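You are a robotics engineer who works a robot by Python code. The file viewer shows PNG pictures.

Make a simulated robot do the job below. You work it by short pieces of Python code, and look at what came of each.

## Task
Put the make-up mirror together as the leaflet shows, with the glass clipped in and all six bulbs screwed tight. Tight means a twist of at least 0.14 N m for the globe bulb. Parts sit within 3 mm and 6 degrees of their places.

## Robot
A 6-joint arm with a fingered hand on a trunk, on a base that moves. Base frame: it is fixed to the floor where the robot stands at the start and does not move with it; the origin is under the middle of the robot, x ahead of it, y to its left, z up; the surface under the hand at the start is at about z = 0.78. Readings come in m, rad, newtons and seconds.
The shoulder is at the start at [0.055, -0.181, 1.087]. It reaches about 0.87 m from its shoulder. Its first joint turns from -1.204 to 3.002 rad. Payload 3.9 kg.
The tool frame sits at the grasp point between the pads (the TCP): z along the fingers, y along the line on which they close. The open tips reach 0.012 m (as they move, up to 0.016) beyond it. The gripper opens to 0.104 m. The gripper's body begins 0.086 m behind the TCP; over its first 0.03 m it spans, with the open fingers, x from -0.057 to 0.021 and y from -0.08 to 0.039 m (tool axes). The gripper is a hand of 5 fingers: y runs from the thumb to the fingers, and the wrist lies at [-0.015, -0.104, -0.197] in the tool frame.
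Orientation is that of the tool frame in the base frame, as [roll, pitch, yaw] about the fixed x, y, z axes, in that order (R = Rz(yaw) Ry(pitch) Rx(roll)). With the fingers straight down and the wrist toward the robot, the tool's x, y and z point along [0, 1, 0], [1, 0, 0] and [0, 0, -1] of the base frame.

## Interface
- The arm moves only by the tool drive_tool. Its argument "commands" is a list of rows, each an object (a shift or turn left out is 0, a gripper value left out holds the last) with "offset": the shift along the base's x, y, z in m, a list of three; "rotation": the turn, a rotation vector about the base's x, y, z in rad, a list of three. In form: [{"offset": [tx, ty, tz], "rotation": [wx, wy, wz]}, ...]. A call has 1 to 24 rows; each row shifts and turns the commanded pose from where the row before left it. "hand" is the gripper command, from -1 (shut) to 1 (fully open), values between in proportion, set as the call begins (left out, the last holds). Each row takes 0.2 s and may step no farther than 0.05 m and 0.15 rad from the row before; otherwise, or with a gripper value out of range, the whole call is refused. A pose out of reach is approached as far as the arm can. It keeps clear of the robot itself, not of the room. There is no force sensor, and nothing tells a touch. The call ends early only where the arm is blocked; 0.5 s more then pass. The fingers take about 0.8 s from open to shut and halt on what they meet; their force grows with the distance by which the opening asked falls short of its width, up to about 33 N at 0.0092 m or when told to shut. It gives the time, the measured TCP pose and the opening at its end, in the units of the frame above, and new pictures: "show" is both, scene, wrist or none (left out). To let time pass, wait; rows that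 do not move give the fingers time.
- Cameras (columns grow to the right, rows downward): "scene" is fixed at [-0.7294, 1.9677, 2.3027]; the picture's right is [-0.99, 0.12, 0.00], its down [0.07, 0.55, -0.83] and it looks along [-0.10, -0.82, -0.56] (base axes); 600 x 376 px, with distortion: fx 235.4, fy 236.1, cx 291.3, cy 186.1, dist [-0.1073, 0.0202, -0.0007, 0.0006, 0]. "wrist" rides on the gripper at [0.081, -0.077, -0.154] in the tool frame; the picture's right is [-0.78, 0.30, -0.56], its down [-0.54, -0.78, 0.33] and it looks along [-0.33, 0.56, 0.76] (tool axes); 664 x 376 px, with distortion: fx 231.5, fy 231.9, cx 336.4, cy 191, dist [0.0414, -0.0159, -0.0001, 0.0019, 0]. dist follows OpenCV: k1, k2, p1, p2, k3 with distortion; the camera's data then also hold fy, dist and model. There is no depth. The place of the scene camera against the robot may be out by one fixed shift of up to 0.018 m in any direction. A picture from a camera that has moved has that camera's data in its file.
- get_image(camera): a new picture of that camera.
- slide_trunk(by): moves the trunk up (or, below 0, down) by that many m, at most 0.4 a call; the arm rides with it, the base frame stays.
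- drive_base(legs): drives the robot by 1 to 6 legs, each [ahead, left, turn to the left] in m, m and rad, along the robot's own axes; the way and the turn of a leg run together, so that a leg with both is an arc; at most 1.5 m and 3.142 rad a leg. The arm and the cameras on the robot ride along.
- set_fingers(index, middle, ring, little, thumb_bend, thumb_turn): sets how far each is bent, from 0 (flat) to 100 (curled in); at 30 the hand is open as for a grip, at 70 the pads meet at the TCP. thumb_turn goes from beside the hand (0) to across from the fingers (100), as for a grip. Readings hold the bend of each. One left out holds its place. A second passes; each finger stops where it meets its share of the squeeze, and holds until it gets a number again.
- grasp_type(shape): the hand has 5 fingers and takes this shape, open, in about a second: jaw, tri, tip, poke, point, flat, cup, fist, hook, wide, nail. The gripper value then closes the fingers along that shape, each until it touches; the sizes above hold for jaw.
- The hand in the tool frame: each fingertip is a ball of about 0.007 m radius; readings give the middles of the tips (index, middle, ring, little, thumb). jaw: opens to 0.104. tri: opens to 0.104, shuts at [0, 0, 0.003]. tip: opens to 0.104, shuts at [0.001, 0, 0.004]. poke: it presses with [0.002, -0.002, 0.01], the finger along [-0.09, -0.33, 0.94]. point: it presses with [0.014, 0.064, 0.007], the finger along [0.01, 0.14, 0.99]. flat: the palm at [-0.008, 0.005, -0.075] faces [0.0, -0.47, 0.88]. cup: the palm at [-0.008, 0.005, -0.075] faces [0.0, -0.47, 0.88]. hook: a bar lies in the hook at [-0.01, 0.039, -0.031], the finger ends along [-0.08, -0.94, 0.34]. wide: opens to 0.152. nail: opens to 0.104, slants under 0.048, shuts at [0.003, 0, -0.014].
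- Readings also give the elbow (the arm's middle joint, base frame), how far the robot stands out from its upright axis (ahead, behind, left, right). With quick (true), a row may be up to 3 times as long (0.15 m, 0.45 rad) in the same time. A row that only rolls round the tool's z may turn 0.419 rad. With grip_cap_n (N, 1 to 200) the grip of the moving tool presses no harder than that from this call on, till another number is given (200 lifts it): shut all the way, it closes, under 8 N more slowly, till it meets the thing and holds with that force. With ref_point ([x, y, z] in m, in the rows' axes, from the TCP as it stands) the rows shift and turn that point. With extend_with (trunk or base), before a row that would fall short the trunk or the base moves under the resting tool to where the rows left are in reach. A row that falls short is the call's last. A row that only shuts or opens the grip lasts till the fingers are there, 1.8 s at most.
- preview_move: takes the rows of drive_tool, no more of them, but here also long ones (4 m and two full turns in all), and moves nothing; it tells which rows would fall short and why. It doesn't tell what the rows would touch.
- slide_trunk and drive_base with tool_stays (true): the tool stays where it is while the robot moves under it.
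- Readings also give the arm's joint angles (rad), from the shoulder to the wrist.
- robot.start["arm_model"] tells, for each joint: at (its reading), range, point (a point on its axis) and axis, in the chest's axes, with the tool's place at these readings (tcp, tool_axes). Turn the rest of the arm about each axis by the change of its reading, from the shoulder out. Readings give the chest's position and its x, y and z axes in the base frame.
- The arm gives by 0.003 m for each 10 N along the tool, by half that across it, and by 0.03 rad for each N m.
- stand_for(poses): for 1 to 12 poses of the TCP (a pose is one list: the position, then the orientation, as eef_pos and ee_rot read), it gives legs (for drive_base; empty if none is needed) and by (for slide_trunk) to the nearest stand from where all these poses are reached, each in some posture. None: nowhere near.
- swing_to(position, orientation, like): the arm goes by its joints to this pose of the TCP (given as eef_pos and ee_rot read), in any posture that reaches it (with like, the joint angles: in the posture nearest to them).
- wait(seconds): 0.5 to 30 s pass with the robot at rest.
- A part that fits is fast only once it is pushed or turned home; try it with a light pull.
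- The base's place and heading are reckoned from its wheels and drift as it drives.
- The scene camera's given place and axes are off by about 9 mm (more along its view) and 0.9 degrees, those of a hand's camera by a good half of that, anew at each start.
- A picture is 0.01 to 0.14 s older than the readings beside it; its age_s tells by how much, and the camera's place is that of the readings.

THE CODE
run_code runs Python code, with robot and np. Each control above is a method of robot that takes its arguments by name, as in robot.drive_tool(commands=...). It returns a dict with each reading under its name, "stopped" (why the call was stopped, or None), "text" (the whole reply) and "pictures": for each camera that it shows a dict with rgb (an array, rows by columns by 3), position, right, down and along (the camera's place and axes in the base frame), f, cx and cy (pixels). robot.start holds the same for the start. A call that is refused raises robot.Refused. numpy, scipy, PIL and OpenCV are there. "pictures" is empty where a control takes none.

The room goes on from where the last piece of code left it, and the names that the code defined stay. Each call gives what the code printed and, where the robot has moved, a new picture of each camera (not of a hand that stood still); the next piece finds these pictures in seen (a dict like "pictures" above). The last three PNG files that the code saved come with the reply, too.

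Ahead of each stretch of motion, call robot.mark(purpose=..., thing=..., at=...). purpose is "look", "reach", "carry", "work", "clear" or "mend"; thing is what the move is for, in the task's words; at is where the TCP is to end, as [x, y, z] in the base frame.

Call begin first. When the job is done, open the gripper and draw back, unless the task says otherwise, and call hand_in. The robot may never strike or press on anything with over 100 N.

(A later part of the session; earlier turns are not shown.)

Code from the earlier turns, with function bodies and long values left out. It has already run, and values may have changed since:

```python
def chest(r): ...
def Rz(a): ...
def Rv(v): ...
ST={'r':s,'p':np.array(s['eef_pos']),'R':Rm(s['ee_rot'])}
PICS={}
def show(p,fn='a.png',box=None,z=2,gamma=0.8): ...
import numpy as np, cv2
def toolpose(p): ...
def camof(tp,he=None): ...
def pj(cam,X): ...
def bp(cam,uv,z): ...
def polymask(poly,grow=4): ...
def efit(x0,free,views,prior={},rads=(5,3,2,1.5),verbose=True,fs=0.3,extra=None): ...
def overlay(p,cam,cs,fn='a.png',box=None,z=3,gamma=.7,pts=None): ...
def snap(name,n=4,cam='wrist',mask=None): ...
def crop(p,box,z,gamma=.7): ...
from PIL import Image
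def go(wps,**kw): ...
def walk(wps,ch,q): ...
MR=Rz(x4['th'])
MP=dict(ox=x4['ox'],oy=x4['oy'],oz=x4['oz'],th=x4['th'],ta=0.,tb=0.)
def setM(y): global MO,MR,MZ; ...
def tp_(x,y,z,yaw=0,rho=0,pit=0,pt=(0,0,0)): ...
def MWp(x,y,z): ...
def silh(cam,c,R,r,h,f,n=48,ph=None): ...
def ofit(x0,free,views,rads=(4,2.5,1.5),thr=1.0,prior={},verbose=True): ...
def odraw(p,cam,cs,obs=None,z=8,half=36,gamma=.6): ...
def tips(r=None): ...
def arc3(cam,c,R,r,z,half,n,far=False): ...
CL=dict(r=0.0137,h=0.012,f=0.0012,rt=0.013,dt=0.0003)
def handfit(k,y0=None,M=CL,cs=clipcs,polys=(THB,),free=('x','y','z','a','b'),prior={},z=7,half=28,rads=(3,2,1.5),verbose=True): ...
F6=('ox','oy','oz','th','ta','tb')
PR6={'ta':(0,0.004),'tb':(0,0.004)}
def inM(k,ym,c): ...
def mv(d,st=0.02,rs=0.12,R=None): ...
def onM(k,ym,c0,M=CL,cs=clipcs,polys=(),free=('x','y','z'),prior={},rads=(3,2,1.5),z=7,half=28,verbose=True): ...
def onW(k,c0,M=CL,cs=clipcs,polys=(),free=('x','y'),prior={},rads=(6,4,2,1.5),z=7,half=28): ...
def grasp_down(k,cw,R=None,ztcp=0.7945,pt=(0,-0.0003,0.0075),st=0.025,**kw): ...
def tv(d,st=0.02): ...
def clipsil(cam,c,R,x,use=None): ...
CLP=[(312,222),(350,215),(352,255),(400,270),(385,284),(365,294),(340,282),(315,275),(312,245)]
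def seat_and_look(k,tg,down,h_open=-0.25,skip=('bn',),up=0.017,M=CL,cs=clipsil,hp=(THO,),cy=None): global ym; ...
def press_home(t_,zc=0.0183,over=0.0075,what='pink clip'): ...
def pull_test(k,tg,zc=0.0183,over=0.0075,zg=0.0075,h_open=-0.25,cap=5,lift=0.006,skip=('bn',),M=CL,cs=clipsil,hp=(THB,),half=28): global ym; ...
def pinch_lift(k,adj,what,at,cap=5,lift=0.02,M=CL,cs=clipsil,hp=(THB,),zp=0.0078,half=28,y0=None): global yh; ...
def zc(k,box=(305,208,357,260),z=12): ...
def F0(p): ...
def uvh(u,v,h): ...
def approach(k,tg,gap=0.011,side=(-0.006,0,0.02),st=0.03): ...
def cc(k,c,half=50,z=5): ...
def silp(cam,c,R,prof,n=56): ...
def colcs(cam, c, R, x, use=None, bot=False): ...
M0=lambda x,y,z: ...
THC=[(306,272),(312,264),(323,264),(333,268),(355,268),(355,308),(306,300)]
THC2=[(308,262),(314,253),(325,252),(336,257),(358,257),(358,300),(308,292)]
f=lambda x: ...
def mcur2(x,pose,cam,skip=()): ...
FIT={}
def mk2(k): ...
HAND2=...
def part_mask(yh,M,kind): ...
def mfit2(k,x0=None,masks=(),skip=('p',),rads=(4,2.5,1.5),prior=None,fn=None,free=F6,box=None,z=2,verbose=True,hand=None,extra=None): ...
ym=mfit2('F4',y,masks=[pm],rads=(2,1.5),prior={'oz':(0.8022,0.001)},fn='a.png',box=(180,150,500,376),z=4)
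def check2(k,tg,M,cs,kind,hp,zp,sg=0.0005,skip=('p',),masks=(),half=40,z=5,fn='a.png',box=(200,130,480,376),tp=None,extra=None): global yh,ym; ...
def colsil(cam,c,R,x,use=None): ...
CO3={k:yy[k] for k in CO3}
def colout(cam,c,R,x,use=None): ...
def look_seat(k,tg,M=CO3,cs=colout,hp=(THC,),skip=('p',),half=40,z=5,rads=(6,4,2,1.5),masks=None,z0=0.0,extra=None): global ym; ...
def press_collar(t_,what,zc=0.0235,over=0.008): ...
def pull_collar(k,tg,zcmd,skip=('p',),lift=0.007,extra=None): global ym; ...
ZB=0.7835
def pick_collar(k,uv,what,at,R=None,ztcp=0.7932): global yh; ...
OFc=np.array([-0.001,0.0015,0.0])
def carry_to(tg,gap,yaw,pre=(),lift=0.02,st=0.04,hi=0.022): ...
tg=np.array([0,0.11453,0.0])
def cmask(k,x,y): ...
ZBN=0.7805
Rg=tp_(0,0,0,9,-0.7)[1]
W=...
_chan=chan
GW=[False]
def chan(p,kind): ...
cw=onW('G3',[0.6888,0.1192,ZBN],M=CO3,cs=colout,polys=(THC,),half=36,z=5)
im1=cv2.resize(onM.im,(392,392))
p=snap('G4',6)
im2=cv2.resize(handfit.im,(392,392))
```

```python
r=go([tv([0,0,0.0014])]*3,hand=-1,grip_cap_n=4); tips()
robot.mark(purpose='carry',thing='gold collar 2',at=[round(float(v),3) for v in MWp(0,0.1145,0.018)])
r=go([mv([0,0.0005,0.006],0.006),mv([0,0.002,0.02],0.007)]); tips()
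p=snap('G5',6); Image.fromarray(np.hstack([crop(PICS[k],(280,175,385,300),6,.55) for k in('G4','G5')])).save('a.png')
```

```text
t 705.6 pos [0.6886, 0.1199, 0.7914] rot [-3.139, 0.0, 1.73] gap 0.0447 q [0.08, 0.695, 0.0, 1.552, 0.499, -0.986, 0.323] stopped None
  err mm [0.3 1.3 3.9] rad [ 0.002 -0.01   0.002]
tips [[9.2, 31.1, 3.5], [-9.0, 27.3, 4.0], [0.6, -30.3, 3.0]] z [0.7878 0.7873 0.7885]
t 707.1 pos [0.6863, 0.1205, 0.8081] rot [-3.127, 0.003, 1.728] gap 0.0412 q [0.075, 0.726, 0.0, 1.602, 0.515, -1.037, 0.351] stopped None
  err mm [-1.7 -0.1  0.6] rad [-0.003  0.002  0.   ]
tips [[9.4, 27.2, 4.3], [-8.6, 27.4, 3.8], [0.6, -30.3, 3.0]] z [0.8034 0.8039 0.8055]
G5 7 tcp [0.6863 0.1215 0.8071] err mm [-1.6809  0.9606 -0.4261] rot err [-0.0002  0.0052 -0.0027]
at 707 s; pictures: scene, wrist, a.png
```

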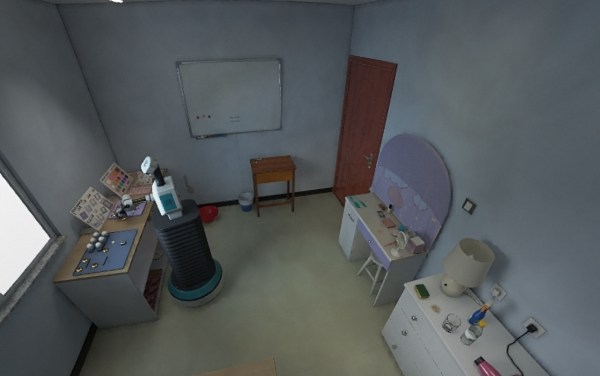

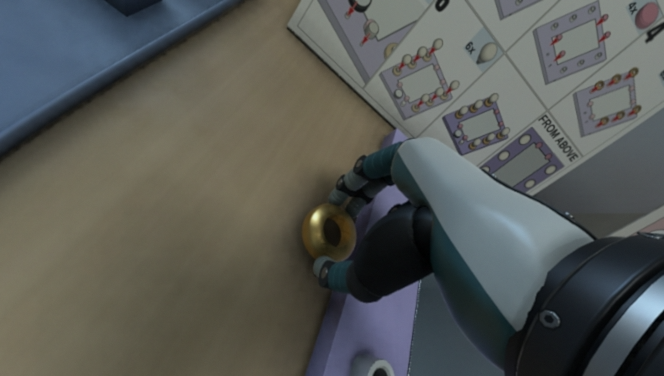

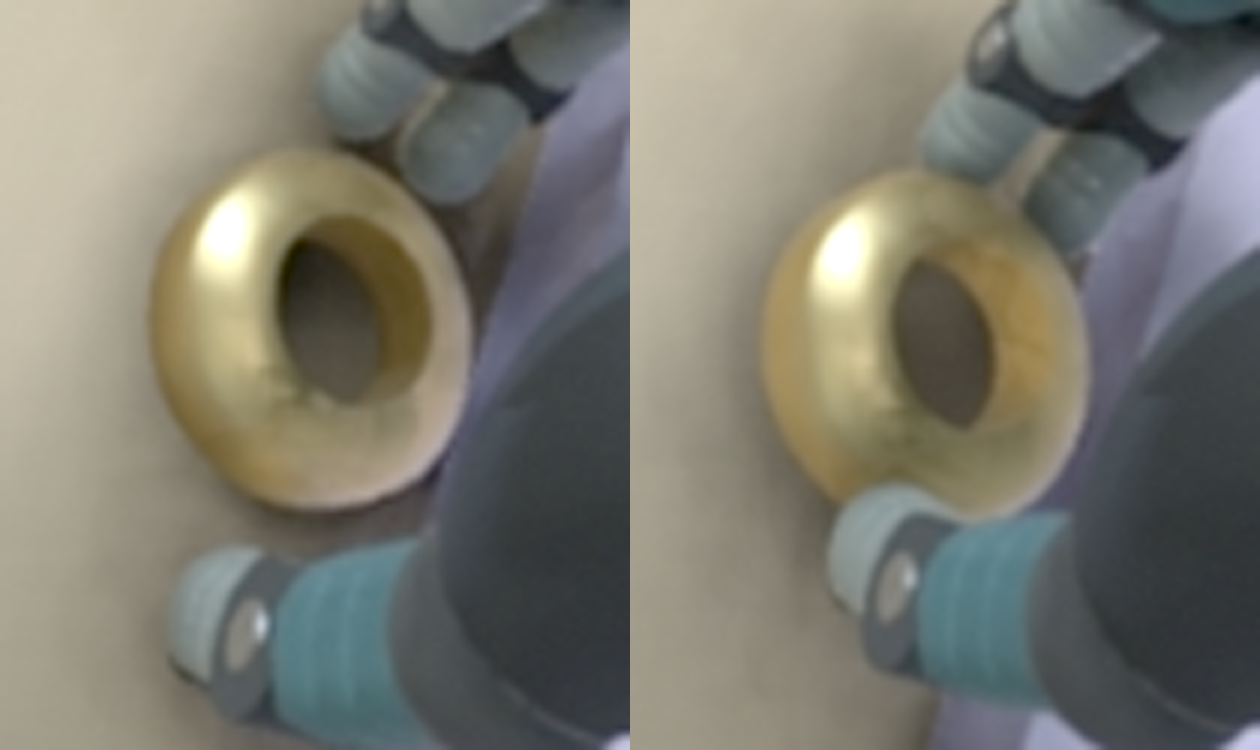

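```python
GW[0]=False; yh=dict(x=0.0005,y=-0.0015,z=0.012,a=-0.04,b=-0.02); TP_={'a':(-0.03,0.03),'b':(-0.02,0.03)}
def carry_to(tg,gap,yaw,pre=(),st=0.04,hi=0.022,rho=-0.3):
    R=tp_(0,0,0,yaw,rho)[1]; p=MWp(*tg)+[0,0,gap]-R@[yh['x'],yh['y'],yh['z']]-OFc
    W=list(pre)+[(p+[0,0,hi],R,st,0.12),(p,R,0.007)]
    m,Q=walk([(ST['p'],ST['R'])]+W,chest(ST['r']),np.array(ST['r']['joint angles'])); print('margin',m.min().round(2))
    if m.min()<0.02: print('NOT MOVED'); return None
    return go(W,smooth=1)
r=carry_to(tg,0.0235,9,pre=[mv([0,0.001,0.04],0.016)],st=0.02,hi=0.01); tips()
THC2=[(309,260),(315,251),(326,250),(337,255),(358,255),(358,300),(309,292)]
def sockfit(k,tg,ym,yh,M=None):
    """socket rim seen through the collar's hole: shift in the mirror frame"""
    p=PICS[k]; cam=camof(toolpose(p)); Rm_=Rv([ym['ta'],ym['tb'],0])@Rz(ym['th']); o=np.array([ym['ox'],ym['oy'],ym['oz']])
    pm=part_mask(yh,CO3,'collar')|polymask(HAND2,2); use=lambda uv,X: ~pm[uv[:,1].round().astype(int).clip(0,375),uv[:,0].round().astype(int).clip(0,663)]
    def f(x):
        X,N=arc3(cam,o+Rm_@(tg+[x['x'],x['y'],0]),Rm_,0.012,0.01786,1.5,40,far=True); return cam,[(X,N,'neutral',use)]
    y=ofit(dict(x=0,y=0),['x','y'],[(p,f)],rads=(3,2,1.5),prior={'x':(0,0.003),'y':(0,0.003)},thr=0.5); sockfit.im=odraw(p,*f(y),ofit.obs[0],z=10,half=20); return np.array([y['x'],y['y'],0])
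e_=check2('G6',tg,CO3,colsil,'collar',(THC2,),0.012,sg=0.001,box=(200,100,480,376)); ds=sockfit('G6',tg,ym,yh); Image.fromarray(np.hstack([handfit.im,sockfit.im])).save('c.png')
```

```text
margin 0.59
t 709.3 pos [0.7127, 0.0617, 0.8372] rot [-3.136, 0.002, 1.727] gap 0.0408 q [0.096, 0.895, 0.0, 1.508, 0.719, -0.977, 0.281] stopped None
  err mm [-1.3 -0.8 -0.8] rad [-0.002  0.    -0.001]
tips [[9.4, 27.2, 4.3], [-8.6, 27.4, 3.8], [0.6, -30.3, 3.0]] z [0.8327 0.8333 0.8344]
G6 9 tcp [0.7124 0.0626 0.8375] err mm [-1.6596  0.1267 -0.5343] rot err [-0.0014  0.0033  0.0003]
n 65 med 0.098 x=0.94(0.19) y=-1.27(0.23) z=13.03(0.40) a=-34.93(6.42) b=-18.93(8.02)
n 87 med|r| 0.17 rms 0.385
  ox=727.26(0.24) oy=-48.96(0.19) oz=802.80(0.33) th=132.83(1.65) ta=-3.11(2.09) tb=0.64(2.52)
part - target mm [-1.4  -1.16 21.97] tilt deg [-1.6  0.9] tcp z over frame 35.0
n 30 med 0.198 x=-1.27(0.10) y=0.33(0.10)
at 709 s; pictures: scene, wrist, a.png, c.png
```

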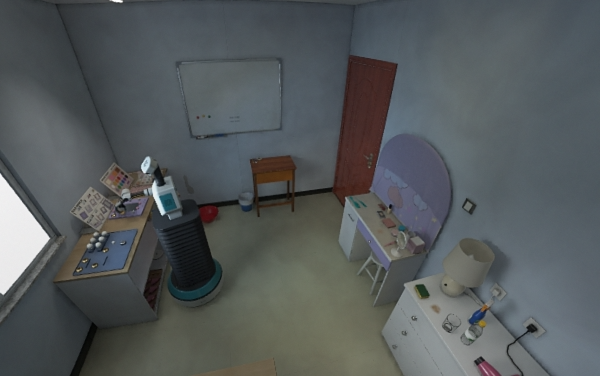

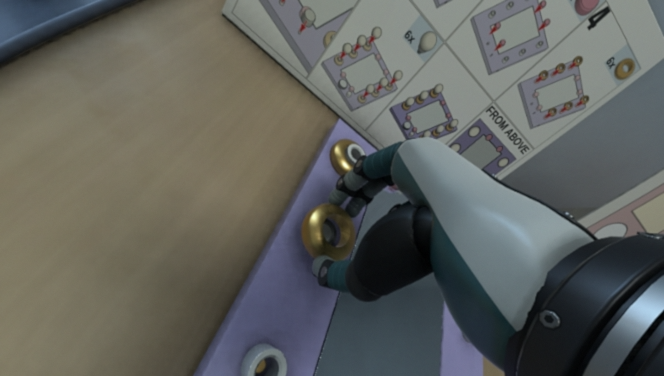

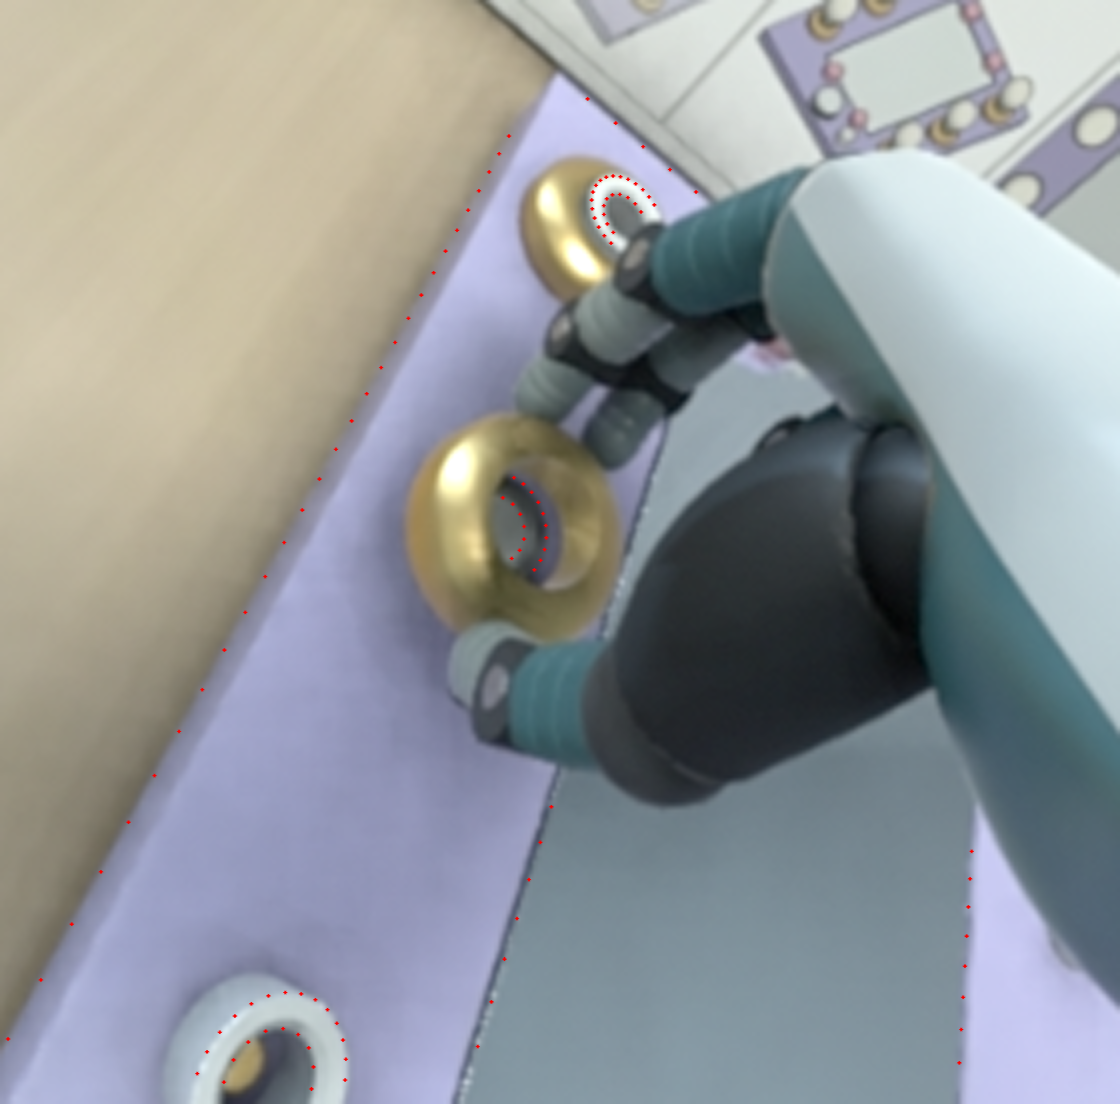

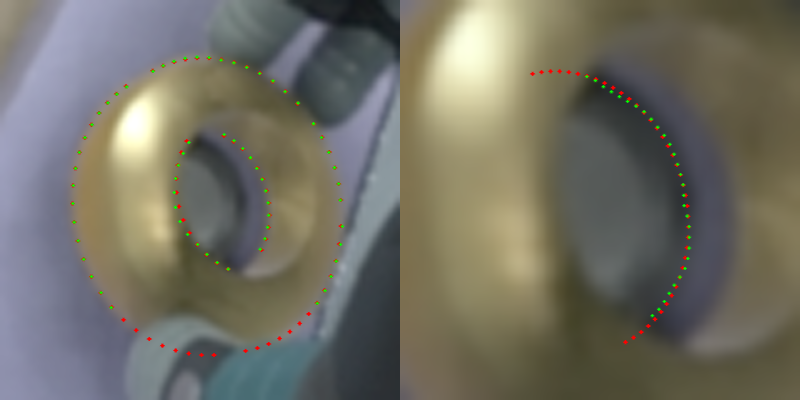

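```python
e_=np.array([-0.0016,-0.0009,0.0225])
r=go([mv([-e_[0],-e_[1],-0.002],0.004),mv([-e_[0],-e_[1],-e_[2]+0.006],0.003)]); tips()
p=snap('G7',4); Image.fromarray(np.hstack([crop(PICS[k],(280,175,385,300),6,.55) for k in('G6','G7')])).save('a.png')
```

```text
t 710.8 pos [0.7127, 0.0633, 0.8217] rot [-3.136, 0.004, 1.729] gap 0.0413 q [0.113, 0.85, 0.0, 1.464, 0.691, -0.958, 0.246] stopped None
  err mm [-2.8 -0.3  0.2] rad [-0.004 -0.     0.001]
tips [[9.4, 27.2, 4.3], [-9.2, 26.5, 3.1], [-0.7, -29.8, 3.3]] z [0.8172 0.8185 0.8186]
G7 5 tcp [0.7128 0.064  0.8209] err mm [-2.7079  0.4245 -0.6062] rot err [-0.0022  0.0036 -0.0016]
at 711 s; pictures: scene, wrist, a.png
```

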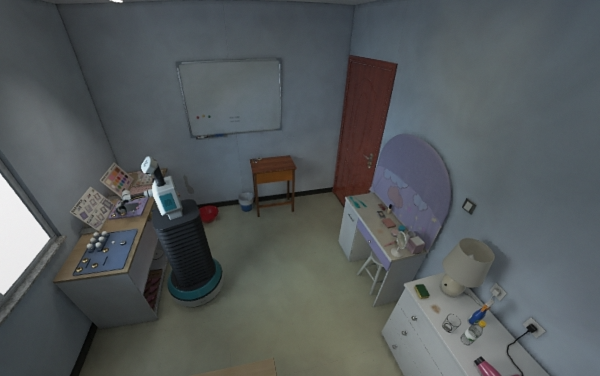

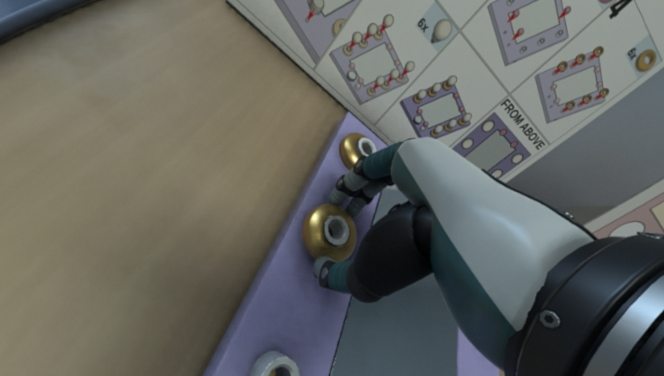

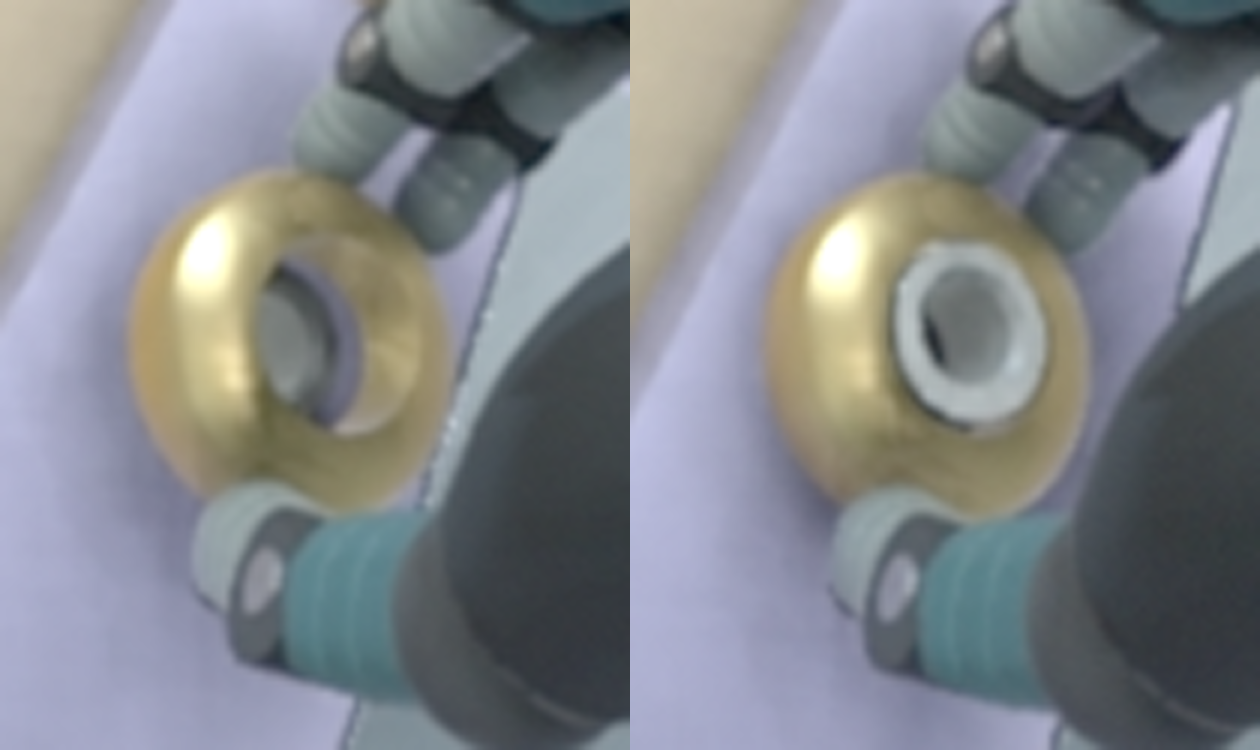

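```python
r=go([mv([0,0,-0.003],0.003)],quiet=True)
robot.mark(purpose='reach',thing='gold collar 3',at=[0.66,0.525,0.796])
r=go([mv([0,0,0]),mv([0,0,0.002]),mv([0,0,0.022],0.012)],hand=0.154,grip_cap_n=30,quiet=True)
t_=look_seat('G8',tg); Image.fromarray(onM.im).save('b.png')
c3_=onW('G1',bp(camof(toolpose(PICS['G1'])),[(342,110)],ZB+0.007)[0]-[0,0,0.007],M=CO3,cs=colout); print(c3_)
W=[mv([-0.01,0.01,0.02],0.025),tp_(0.635,0.33,0.875,55,-0.3)+(0.045,0.14),tp_(c3_[0]-0.004,c3_[1]-0.01,0.865,86,-0.3)+(0.045,0.14),tp_(c3_[0],c3_[1],0.842,86,-0.3)+(0.02,)]
m,Q=walk([(ST['p'],ST['R'])]+W,chest(ST['r']),np.array(ST['r']['joint angles'])); print(m.min())
if m.min()>0.02:
    r=go(W,smooth=1); p=snap('H1',6); show(p,'a.png',z=2)
```

```text
G8 9 tcp [0.7149 0.0658 0.8388] err mm [-0.5921  2.1985 -1.728 ] rot err [-0.0013  0.0043 -0.0013]
n 79 med|r| 0.137 rms 0.296
  ox=727.69(0.25) oy=-48.15(0.17) oz=802.22(0.35) th=131.60(1.49) ta=-2.17(2.17) tb=0.78(2.60)
n 63 med 0.095 x=1.38(0.19) y=0.01(0.18) z=-0.35(0.42) a=-38.17(7.74) b=-39.78(8.54)
tcp - target [ 2.2 -0.  36.8]
n 67 med 0.293 x=2.10(0.18) y=2.34(0.14)
[0.6615 0.5229 0.7835]
0.12853239093310412
t 717.2 pos [0.6616, 0.5232, 0.8412] rot [-3.138, -0.003, 3.073] gap 0.0603 q [0.784, -0.04, 0.0, 1.079, 0.513, -1.487, -0.995] stopped None
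  err mm [ 0.1  0.3 -0.8] rad [0.002 0.003 0.001]
H1 7 tcp [0.6596 0.5217 0.8399] err mm [-1.8631 -1.1827 -2.0829] rot err [-0.0029  0.0063  0.0017]
at 717 s; pictures: scene, wrist, b.png, a.png
```

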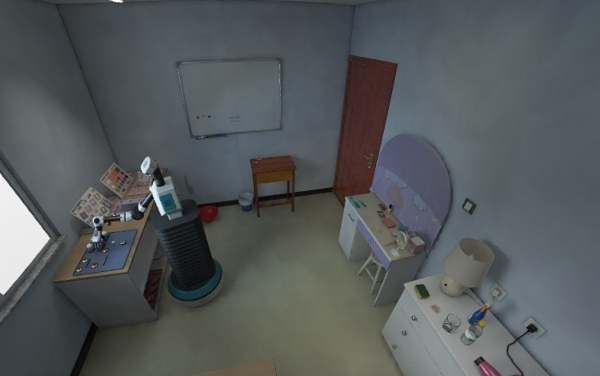

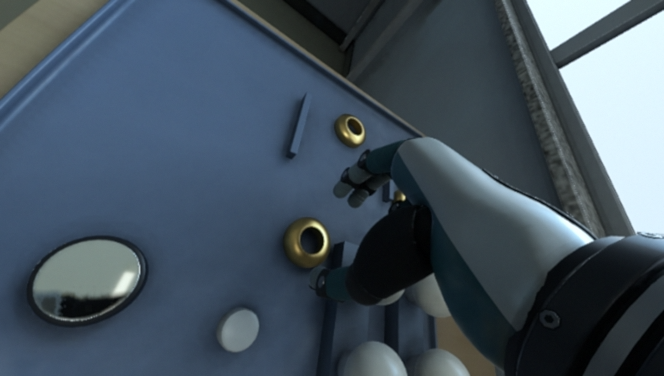

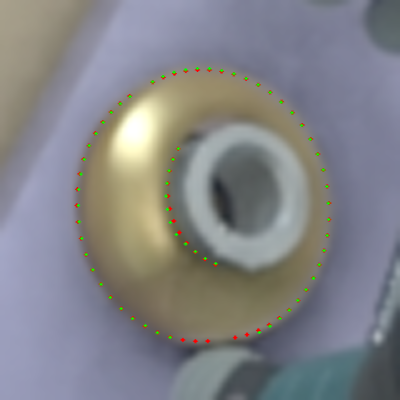

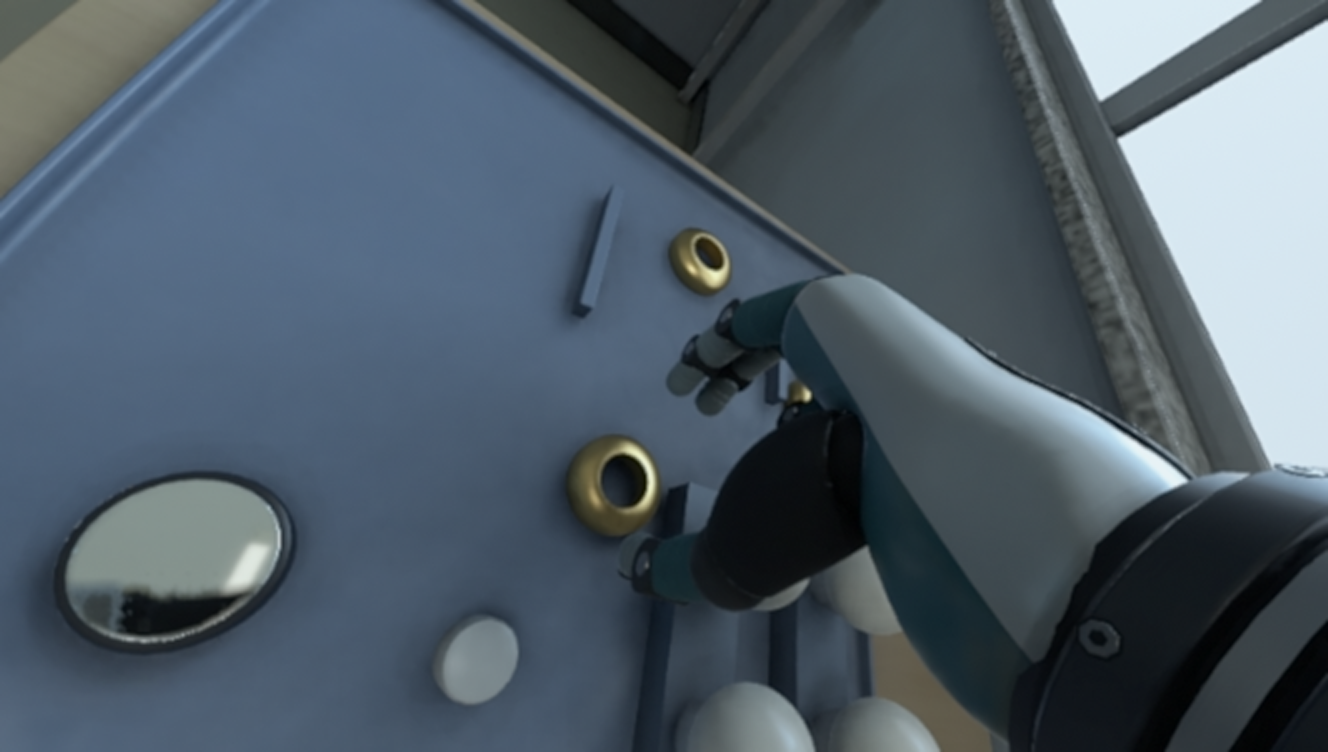

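```python
def pick_collar(k,uv,what,at,R=None,ztcp=0.7915,lift=0.02):
    global yh
    cw=onW(k,bp(camof(toolpose(PICS[k])),[uv],ZB+0.007)[0]-[0,0,0.007],M=CO3,cs=colout,polys=(THC,),half=36,z=5); print(cw); im1=cv2.resize(onM.im,(392,392))
    r=grasp_down(k,cw,R=R,ztcp=ztcp,pt=(0,0.001,0.012)); tips()
    p=snap(k+'d',6); yh=handfit(k+'d',dict(x=0,y=0.001,z=0.0118,a=-0.03,b=-0.03),M=CO3,cs=colout,polys=(THC,),prior={'z':(0.0118,0.001),'a':(-0.03,0.02),'b':(-0.03,0.02)},half=40,z=5,rads=(5,3,2)); im2=cv2.resize(handfit.im,(392,392))
    if abs(yh['x'])>0.004 or abs(yh['y'])>0.005 or yh['z']>0.0135: print('CHECK'); Image.fromarray(np.hstack([im1,im2])).save('a.png'); return
    pinch_lift(k+'l',[0.6*yh['x'],0,0],what,at,cap=4,M=CO3,cs=colsil,hp=(THC2,),zp=0.012,half=40,y0=dict(x=0,y=-0.001,z=0.012,a=-0.03,b=-0.03),lift=lift)
    Image.fromarray(np.hstack([im1,im2,cv2.resize(handfit.im,(392,392)),cv2.resize(crop(PICS[k+'l'],(265,170,395,300),4,.6),(392,392))])).save('a.png')
pick_collar('H1',(307,243),'gold collar 3',MWp(-0.0985,0.1145,0.018),R=tp_(0,0,0,94,-0.4)[1])
```

```text
n 62 med 0.211 x=1.48(0.07) y=2.58(0.08)
[0.6603 0.5197 0.7835]
t 718.7 pos [0.6624, 0.5207, 0.7956] rot [-3.137, -0.002, -3.078] gap 0.0603 q [0.85, -0.021, 0.0, 0.819, 0.581, -1.396, -1.216] stopped None
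  err mm [0.2 0.8 2. ] rad [ 0.002  0.002 -0.006]
tips [[8.4, 37.1, 4.0], [-9.8, 37.0, 3.0], [-0.7, -38.7, 3.1]] z [0.7914 0.7924 0.7927]
H1d 7 tcp [0.6606 0.519  0.7938] err mm [-1.6349 -0.9652  0.1865] rot err [ 0.0012  0.0075 -0.007 ]
n 68 med 0.163 x=-1.31(0.18) y=1.65(0.21) z=12.29(0.35) a=-17.11(7.27) b=-15.05(8.41)
tips [[9.0, 26.4, 3.7], [-9.5, 27.0, 4.0], [0.2, -29.7, 3.4]] z [0.792  0.7916 0.7923]
t 721.2 pos [0.6627, 0.5174, 0.8133] rot [-3.135, -0.004, -3.078] gap 0.0413 q [0.838, -0.023, 0.0, 0.899, 0.574, -1.456, -1.178] stopped None
  err mm [-0.3 -2.6 -0.3] rad [ 0.     0.004 -0.006]
tips [[9.0, 26.4, 3.7], [-9.2, 25.3, 3.9], [0.2, -29.7, 3.4]] z [0.8095 0.8092 0.8101]
H1l 7 tcp [0.66   0.5191 0.8143] err mm [-2.9631 -0.9163  0.6702] rot err [ 0.0001  0.0078 -0.0059]
n 64 med 0.154 x=-0.18(0.17) y=-1.99(0.22) z=12.26(0.35) a=-30.59(6.77) b=-2.87(7.54)
at 721 s; pictures: scene, wrist, a.png
```

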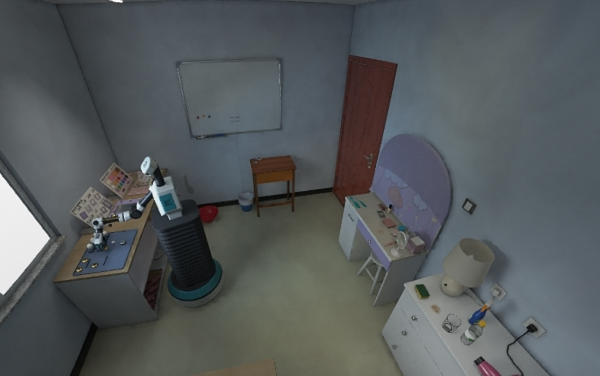

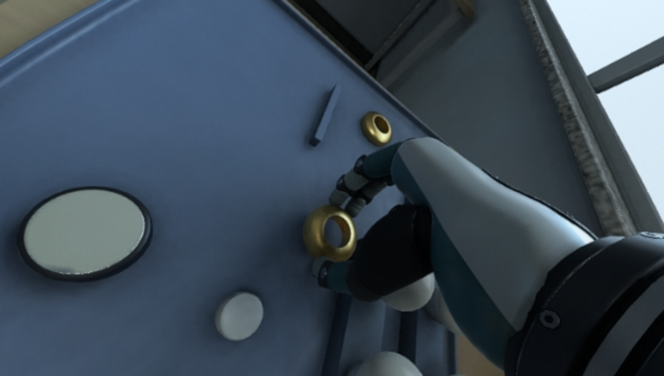

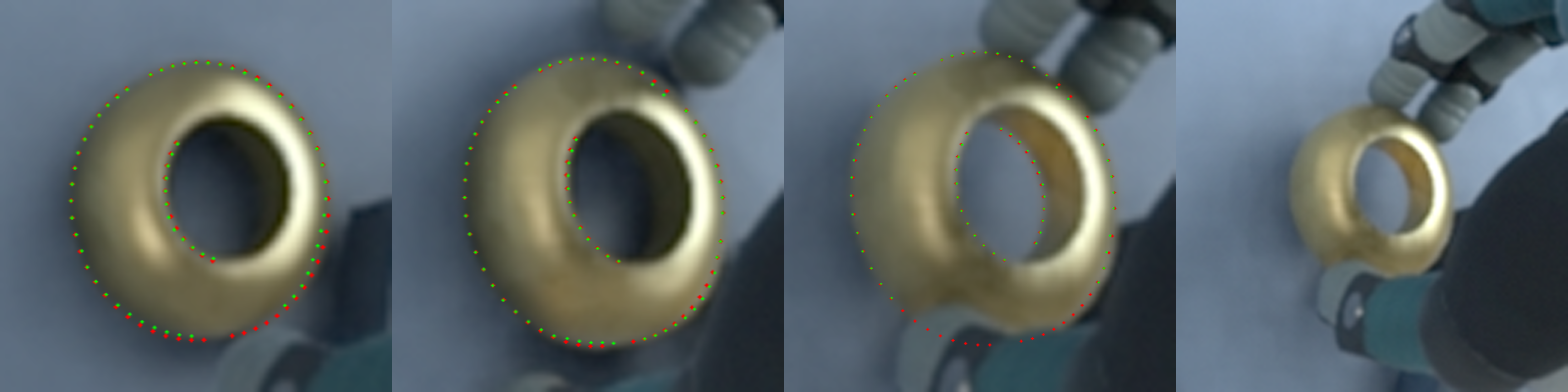

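```python
setM(dict(ym,ta=0,tb=0,oz=0.8025)); tg=np.array([-0.09846,0.11453,0.0])
r=carry_to(tg,0.0235,78,pre=[mv([-0.012,-0.005,0.015],0.012),mv([-0.03,-0.04,0.028],0.022)],st=0.032,hi=0.008); tips()
e_=check2('H2',tg,CO3,colsil,'collar',(THC2,),0.0123,sg=0.0006,box=(200,100,480,376)); Image.fromarray(handfit.im).save('c.png')
```

```text
margin 0.15
t 725.7 pos [0.6157, 0.053, 0.8402] rot [-3.135, 0.0, 2.932] gap 0.0404 q [-0.033, 1.197, 0.0, 1.419, 1.806, -1.176, -1.223] stopped None
  err mm [-0.6 -0.   2. ] rad [-0.001  0.    -0.   ]
tips [[8.3, 26.8, 3.8], [-9.2, 25.3, 3.9], [-1.7, -30.0, 2.8]] z [0.8362 0.8361 0.8376]
H2 9 tcp [0.6125 0.0525 0.8398] err mm [-3.8121 -0.478   1.5043] rot err [-0.0037  0.0031 -0.002 ]
n 64 med 0.078 x=-0.90(0.17) y=-2.21(0.21) z=12.80(0.35) a=-39.86(8.47) b=-40.41(7.88)
n 30 med|r| 0.247 rms 0.666
  ox=731.88(1.04) oy=-51.23(0.32) oz=802.70(0.75) th=129.32(2.27) ta=0.53(3.26) tb=0.99(3.25)
part - target mm [-6.54  1.3  24.1 ] tilt deg [-2.7 -0.9] tcp z over frame 36.9
at 726 s; pictures: scene, wrist, a.png, c.png
```

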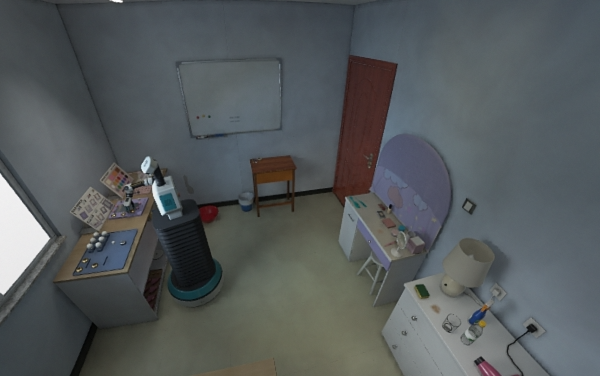

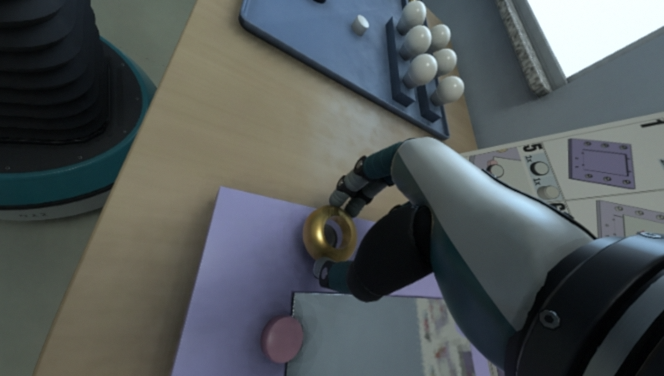

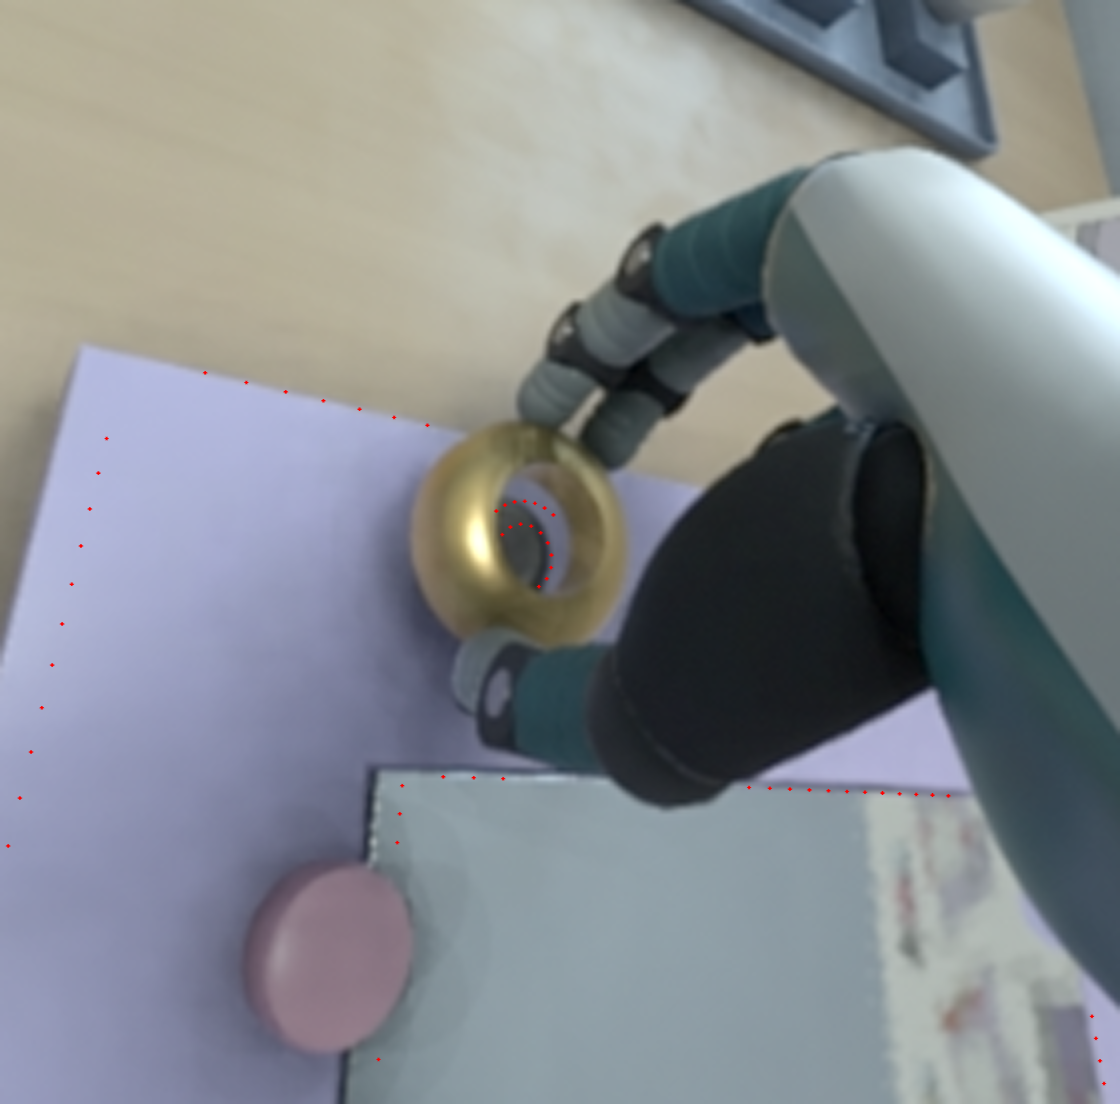

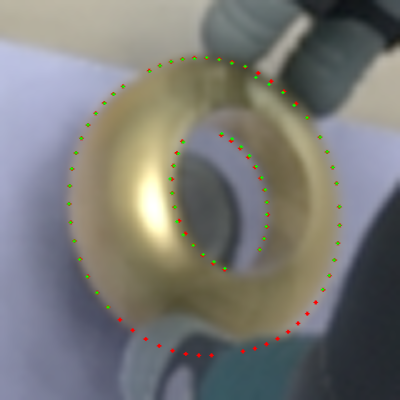

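```python
CLIPS=[(-0.12366,-0.04223),(-0.12366,0.04223),(0.12366,-0.04223),(0.12366,0.04223)]
def xclips(x,cam):
    R=Rv([x['ta'],x['tb'],0])@Rz(x['th']); o=np.array([x['ox'],x['oy'],x['oz']]); out=[]
    for i,c in enumerate(CLIPS):
        X,T,N=silh(cam,o+R@[c[0],c[1],0.0054],R,CL['r'],CL['h'],CL['f'],28); out.append((f'c{i}',X,-T,dict(pol=-1,wts=(1,-0.6,-0.4),thr=1.5,w=0.8)))
    return out
pm=part_mask(yh,CO3,'collar'); SKn=('p','s01','h01')
y=mfit2('H2',dict(MP),masks=[pm],skip=SKn,rads=(8,5,3,2),free=('ox','oy','th'),prior={'th':(MP['th'],0.003)},extra=xclips)
ym=mfit2('H2',y,masks=[pm],skip=SKn,rads=(2,1.5),prior={'oz':(MP['oz'],0.001),'th':(MP['th'],0.003)},fn='a.png',box=(160,150,480,376),z=4,extra=xclips)
for n_,c_,r_ in efit.rr:
    if len(r_): print(c_,len(r_),np.round(np.median(r_),2),end='; ')
e_=inM('H2',ym,[yh['x'],yh['y'],yh['z']])[0]-tg; print(e_*1000); ds=sockfit('H2',tg,ym,yh); Image.fromarray(sockfit.im).save('c.png')
```

```text
n 39 med|r| 0.174 rms 0.43
  ox=723.16(0.22) oy=-52.25(0.26) th=129.20(1.79)
n 39 med|r| 0.156 rms 0.47
  ox=723.20(0.23) oy=-52.33(0.26) oz=802.82(0.75) th=129.83(2.02) ta=0.59(3.26) tb=0.55(3.19)
bl 8 0.07; Bn 15 0.02; gl 16 -0.08; [ 2.2873  1.3162 24.0316]
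n 27 med 0.056 x=1.05(0.08) y=-0.44(0.09)
at 726 s; pictures: a.png, c.png
```

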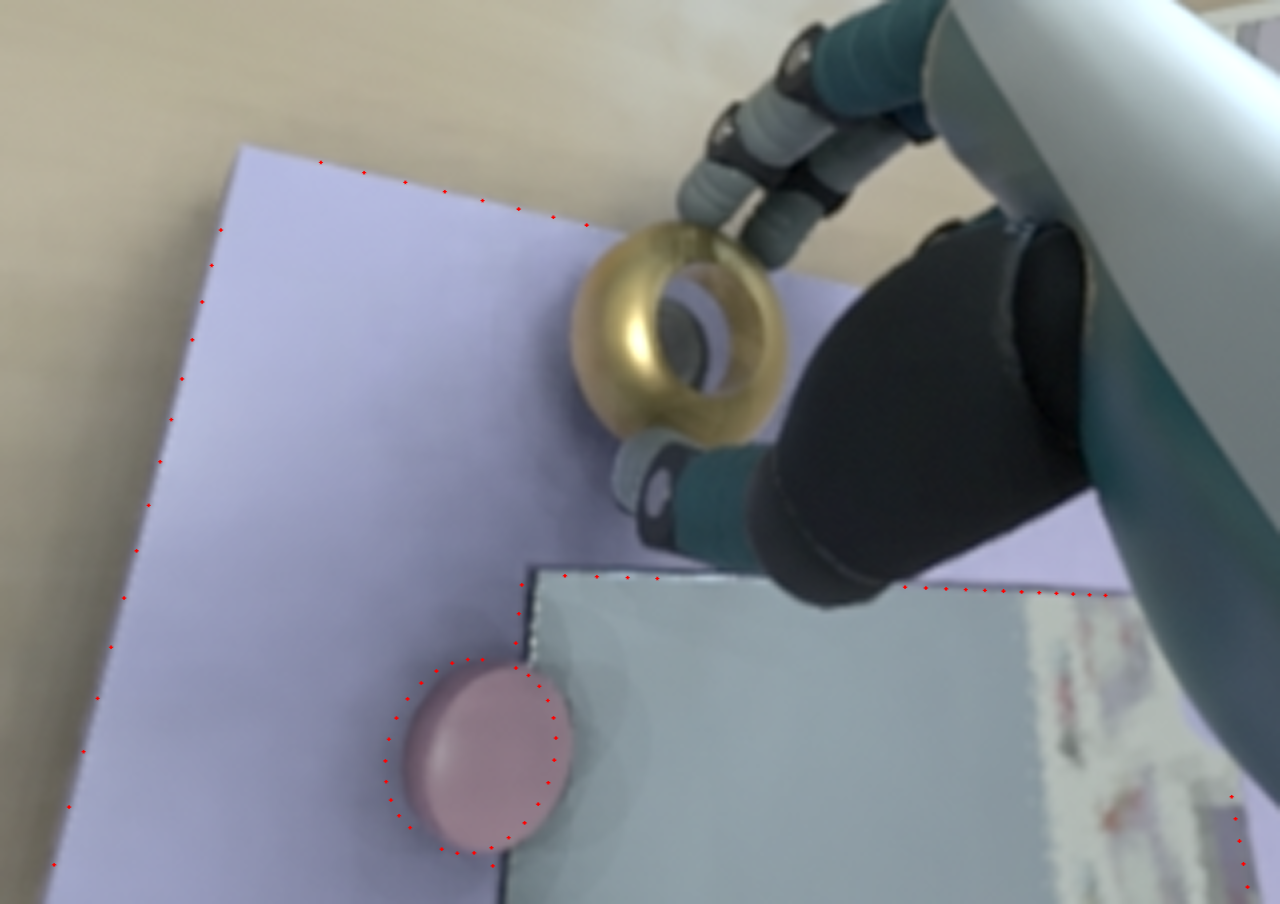

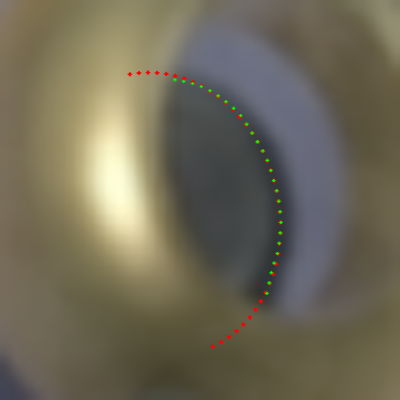

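```python
_chan2=chan
def chan(p,kind):
    if kind=='lav':
        a=p['rgb'].astype(float); return (100/np.median(a.mean(2)))*(a[...,2]-a[...,1])
    if kind in('lumg','pinkg'):
        a=p['rgb'].astype(float); s=100/np.median(a.mean(2)); return s*0.5*a.mean(2) if kind=='lumg' else s*(a[...,0]-0.6*a[...,1]-0.4*a[...,2])
    return _chan2(p,kind)
SOCK={'NL':(-.09846,.11453),'ML':(0,.11453),'FL':(.09846,.11453),'NR':(-.09846,-.11453),'MR':(0,-.11453),'FR':(.09846,-.11453)}
G7=dict(W=0.1457,Wr=0.1457,xf=0.1458,xn=-0.1835,gl=0.0705,gr=-0.0695,gf=0.115,gn=-0.1155)
def mfeat(cam,x,G,use,cl,socks=tuple(SOCK),clips=(0,1,2,3),edges='lrfnLRFN',mg=True):
    R=Rv([x['ta'],x['tb'],0])@Rz(x['th']); o=np.array([x['ox'],x['oy'],x['oz']]); cs=[]
    def ln(a,b,n,N,kind,z=0.0):
        t=np.linspace(0,1,n)[:,None]; X=np.r_[a,z]*(1-t)+np.r_[b,z]*t; cs.append((X@R.T+o,np.tile(R@np.array(N,float),(n,1)),kind,use))
    for s in socks:
        X,N=arc3(cam,o+R@np.r_[SOCK[s],0],R,0.012,0.01786,np.pi*27/28,28); cs.append((X,N,'lumg',use))
    if mg: X,N=arc3(cam,o+R@[-0.1586,0,0],R,0.0047,0.007,np.pi*11/12,12); cs.append((X,N,'lumg',use))
    for i in clips:
        X,T,N=silh(cam,o+R@np.r_[CLIPS[i],0.0054],R,CL['r'],CL['h'],CL['f'],24); keep=np.ones(24,bool); cs.append((X,N,'pinkg',use))
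    zb=-0.021
    if 'l' in edges: ln([-0.175,G['W']],[0.14,G['W']],30,[0,1,0],'lav',0 if cl[1]<G['W'] else zb)
    if 'r' in edges: ln([-0.175,-G['Wr']],[0.14,-G['Wr']],30,[0,-1,0],'lav',0 if cl[1]>-G['Wr'] else zb)
    if 'f' in edges: ln([G['xf'],-0.14],[G['xf'],0.14],24,[1,0,0],'lav')
    if 'n' in edges: ln([G['xn'],-0.14],[G['xn'],0.14],24,[-1,0,0],'lav',0 if cl[0]>G['xn'] else zb)
    if 'L' in edges: ln([-0.11,G['gl']],[0.11,G['gl']],20,[0,-1,0],'lav')
    if 'R' in edges: ln([-0.11,G['gr']],[0.11,G['gr']],20,[0,1,0],'lav')
    if 'F' in edges: ln([G['gf'],-0.024],[G['gf'],0.024],6,[-1,0,0],'lav')
    if 'N' in edges: ln([G['gn'],-0.024],[G['gn'],0.024],6,[1,0,0],'lav')
    return cs
def mk_use(k,masks,hand=None):
    m=polymask(hand or HAND2,2)
    for q in masks: m|=(q if isinstance(q,np.ndarray) and q.dtype==bool else polymask(q,2))
    cam=camof(toolpose(PICS[k]))
    return lambda uv,X: ~m[uv[:,1].round().clip(0,375).astype(int),uv[:,0].round().clip(0,663).astype(int)]&((X-cam[0])@cam[1][2]>0.03)
def mdraw(k,cam,cs,fn,box=(100,60,560,376),z=3):
    overlay(PICS[k],cam,[('x',c[0][c[3](pj(cam,c[0]),c[0])]) for c in cs if c[3](pj(cam,c[0]),c[0]).any()],fn,box=box,z=z)
for k,sk,cp in [('B1',None,()),('C5',None,()),('D4',None,(0,2)),('E4',None,(0,)),('E5',None,(0,)),('D5',None,(2,)),('C6',None,())]:
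    y=FIT[k][0]; cam=camof(toolpose(PICS[k])); cl=Rz(y['th']).T@(cam[0]-[y['ox'],y['oy'],y['oz']]); use=mk_use(k,[CLP])
    yy=ofit(dict(G7),list(G7),[(PICS[k],lambda g:(cam,mfeat(cam,y,g,use,cl,socks=(),clips=(),mg=False)))],rads=(3,2,1.5),prior={q:(G7[q],0.02) for q in G7},verbose=False)
    print(k,cl.round(2),{q:(round(float(yy[q])*1000,1),int(o[2].sum())) for q,o in zip(G7,ofit.obs[0]) if o[2].sum()>2})
```

```text
B1 [-0.21  0.05  0.23] {'W': (145.8, 30), 'Wr': (146.2, 3), 'xf': (145.9, 23), 'xn': (-184.4, 24), 'gl': (71.1, 20), 'gr': (-70.7, 6), 'gf': (115.3, 6), 'gn': (-117.0, 6)}
C5 [-0.08  0.06  0.24] {'W': (145.8, 22), 'Wr': (146.0, 6), 'xf': (146.1, 16), 'gl': (71.4, 20), 'gr': (-70.6, 6), 'gf': (115.7, 6)}
D4 [-0.11  0.07  0.24] {'W': (145.9, 27), 'Wr': (146.1, 10), 'xf': (145.6, 10), 'gl': (71.4, 20), 'gr': (-70.7, 7), 'gn': (-116.5, 5)}
E4 [-0.22  0.05  0.23] {'W': (145.9, 30), 'Wr': (146.0, 10), 'xn': (-183.1, 15), 'gl': (71.8, 6), 'gr': (-70.4, 11), 'gn': (-117.1, 6)}
E5 [-0.23  0.06  0.17] {'W': (145.9, 30), 'gr': (-70.0, 8)}
D5 [0.03 0.1  0.18] {'W': (145.9, 14), 'xf': (146.0, 16), 'gl': (71.9, 10), 'gr': (-70.8, 3)}
C6 [0.04 0.04 0.18] {'W': (145.9, 6), 'Wr': (145.9, 6), 'xf': (146.0, 15), 'gl': (70.3, 10), 'gr': (-70.8, 4), 'gf': (116.2, 6)}
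at 726 s; pictures: none, as the robot has not moved
```

```python
G7.update(W=0.14585,Wr=0.14605,xf=0.14595,xn=-0.184,gl=0.0713,gr=-0.0706,gf=0.1157,gn=-0.1168)
def mfit3(k,x0=None,masks=(),nosock=(),edges='lrfLRFN',fn='a.png',box=(100,60,560,376),z=3,wide=False,mg=True,thp=0.003,hand=None,verbose=True):
    p=PICS[k]; cam=camof(toolpose(p)); x0=dict(x0 or MP); x0={q:x0[q] for q in F6}; cl=Rz(x0['th']).T@(cam[0]-[x0['ox'],x0['oy'],x0['oz']]); use=mk_use(k,masks,hand)
    socks=[s for s in SOCK if s not in nosock]; f=lambda x:(cam,mfeat(cam,x,G7,use,cl,socks=socks,edges=edges,mg=mg))
    pr={'th':(x0['th'],0.02 if wide else thp),'ox':(x0['ox'],0.02),'oy':(x0['oy'],0.02)}
    y=ofit(x0,['ox','oy','th'],[(p,f)],rads=(10,7,4) if wide else (5,3),prior=pr,verbose=False,thr=1.5)
    y=ofit(y,list(F6),[(p,f)],rads=(2.5,1.5),prior={**pr,**PR6,'oz':(0.8024,0.001)},verbose=verbose,thr=1.5)
    if fn: mdraw(k,cam,f(y)[1],fn,box,z)
    return y
ym=mfit3('H2',masks=[pm],nosock=('NL',))
e_=inM('H2',ym,[yh['x'],yh['y'],yh['z']])[0]-tg; print(e_*1000); ds=sockfit('H2',tg,ym,yh); Image.fromarray(sockfit.im).save('c.png')
```

```text
n 45 med 0.107 ox=726.02(0.13) oy=-51.98(0.14) oz=803.76(0.28) th=130.47(1.13) ta=-0.50(3.37) tb=-1.39(1.31)
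[-0.4381  1.3747 23.4246]
n 27 med 0.057 x=-2.08(0.08) y=-0.56(0.09)
at 726 s; pictures: a.png, c.png
```

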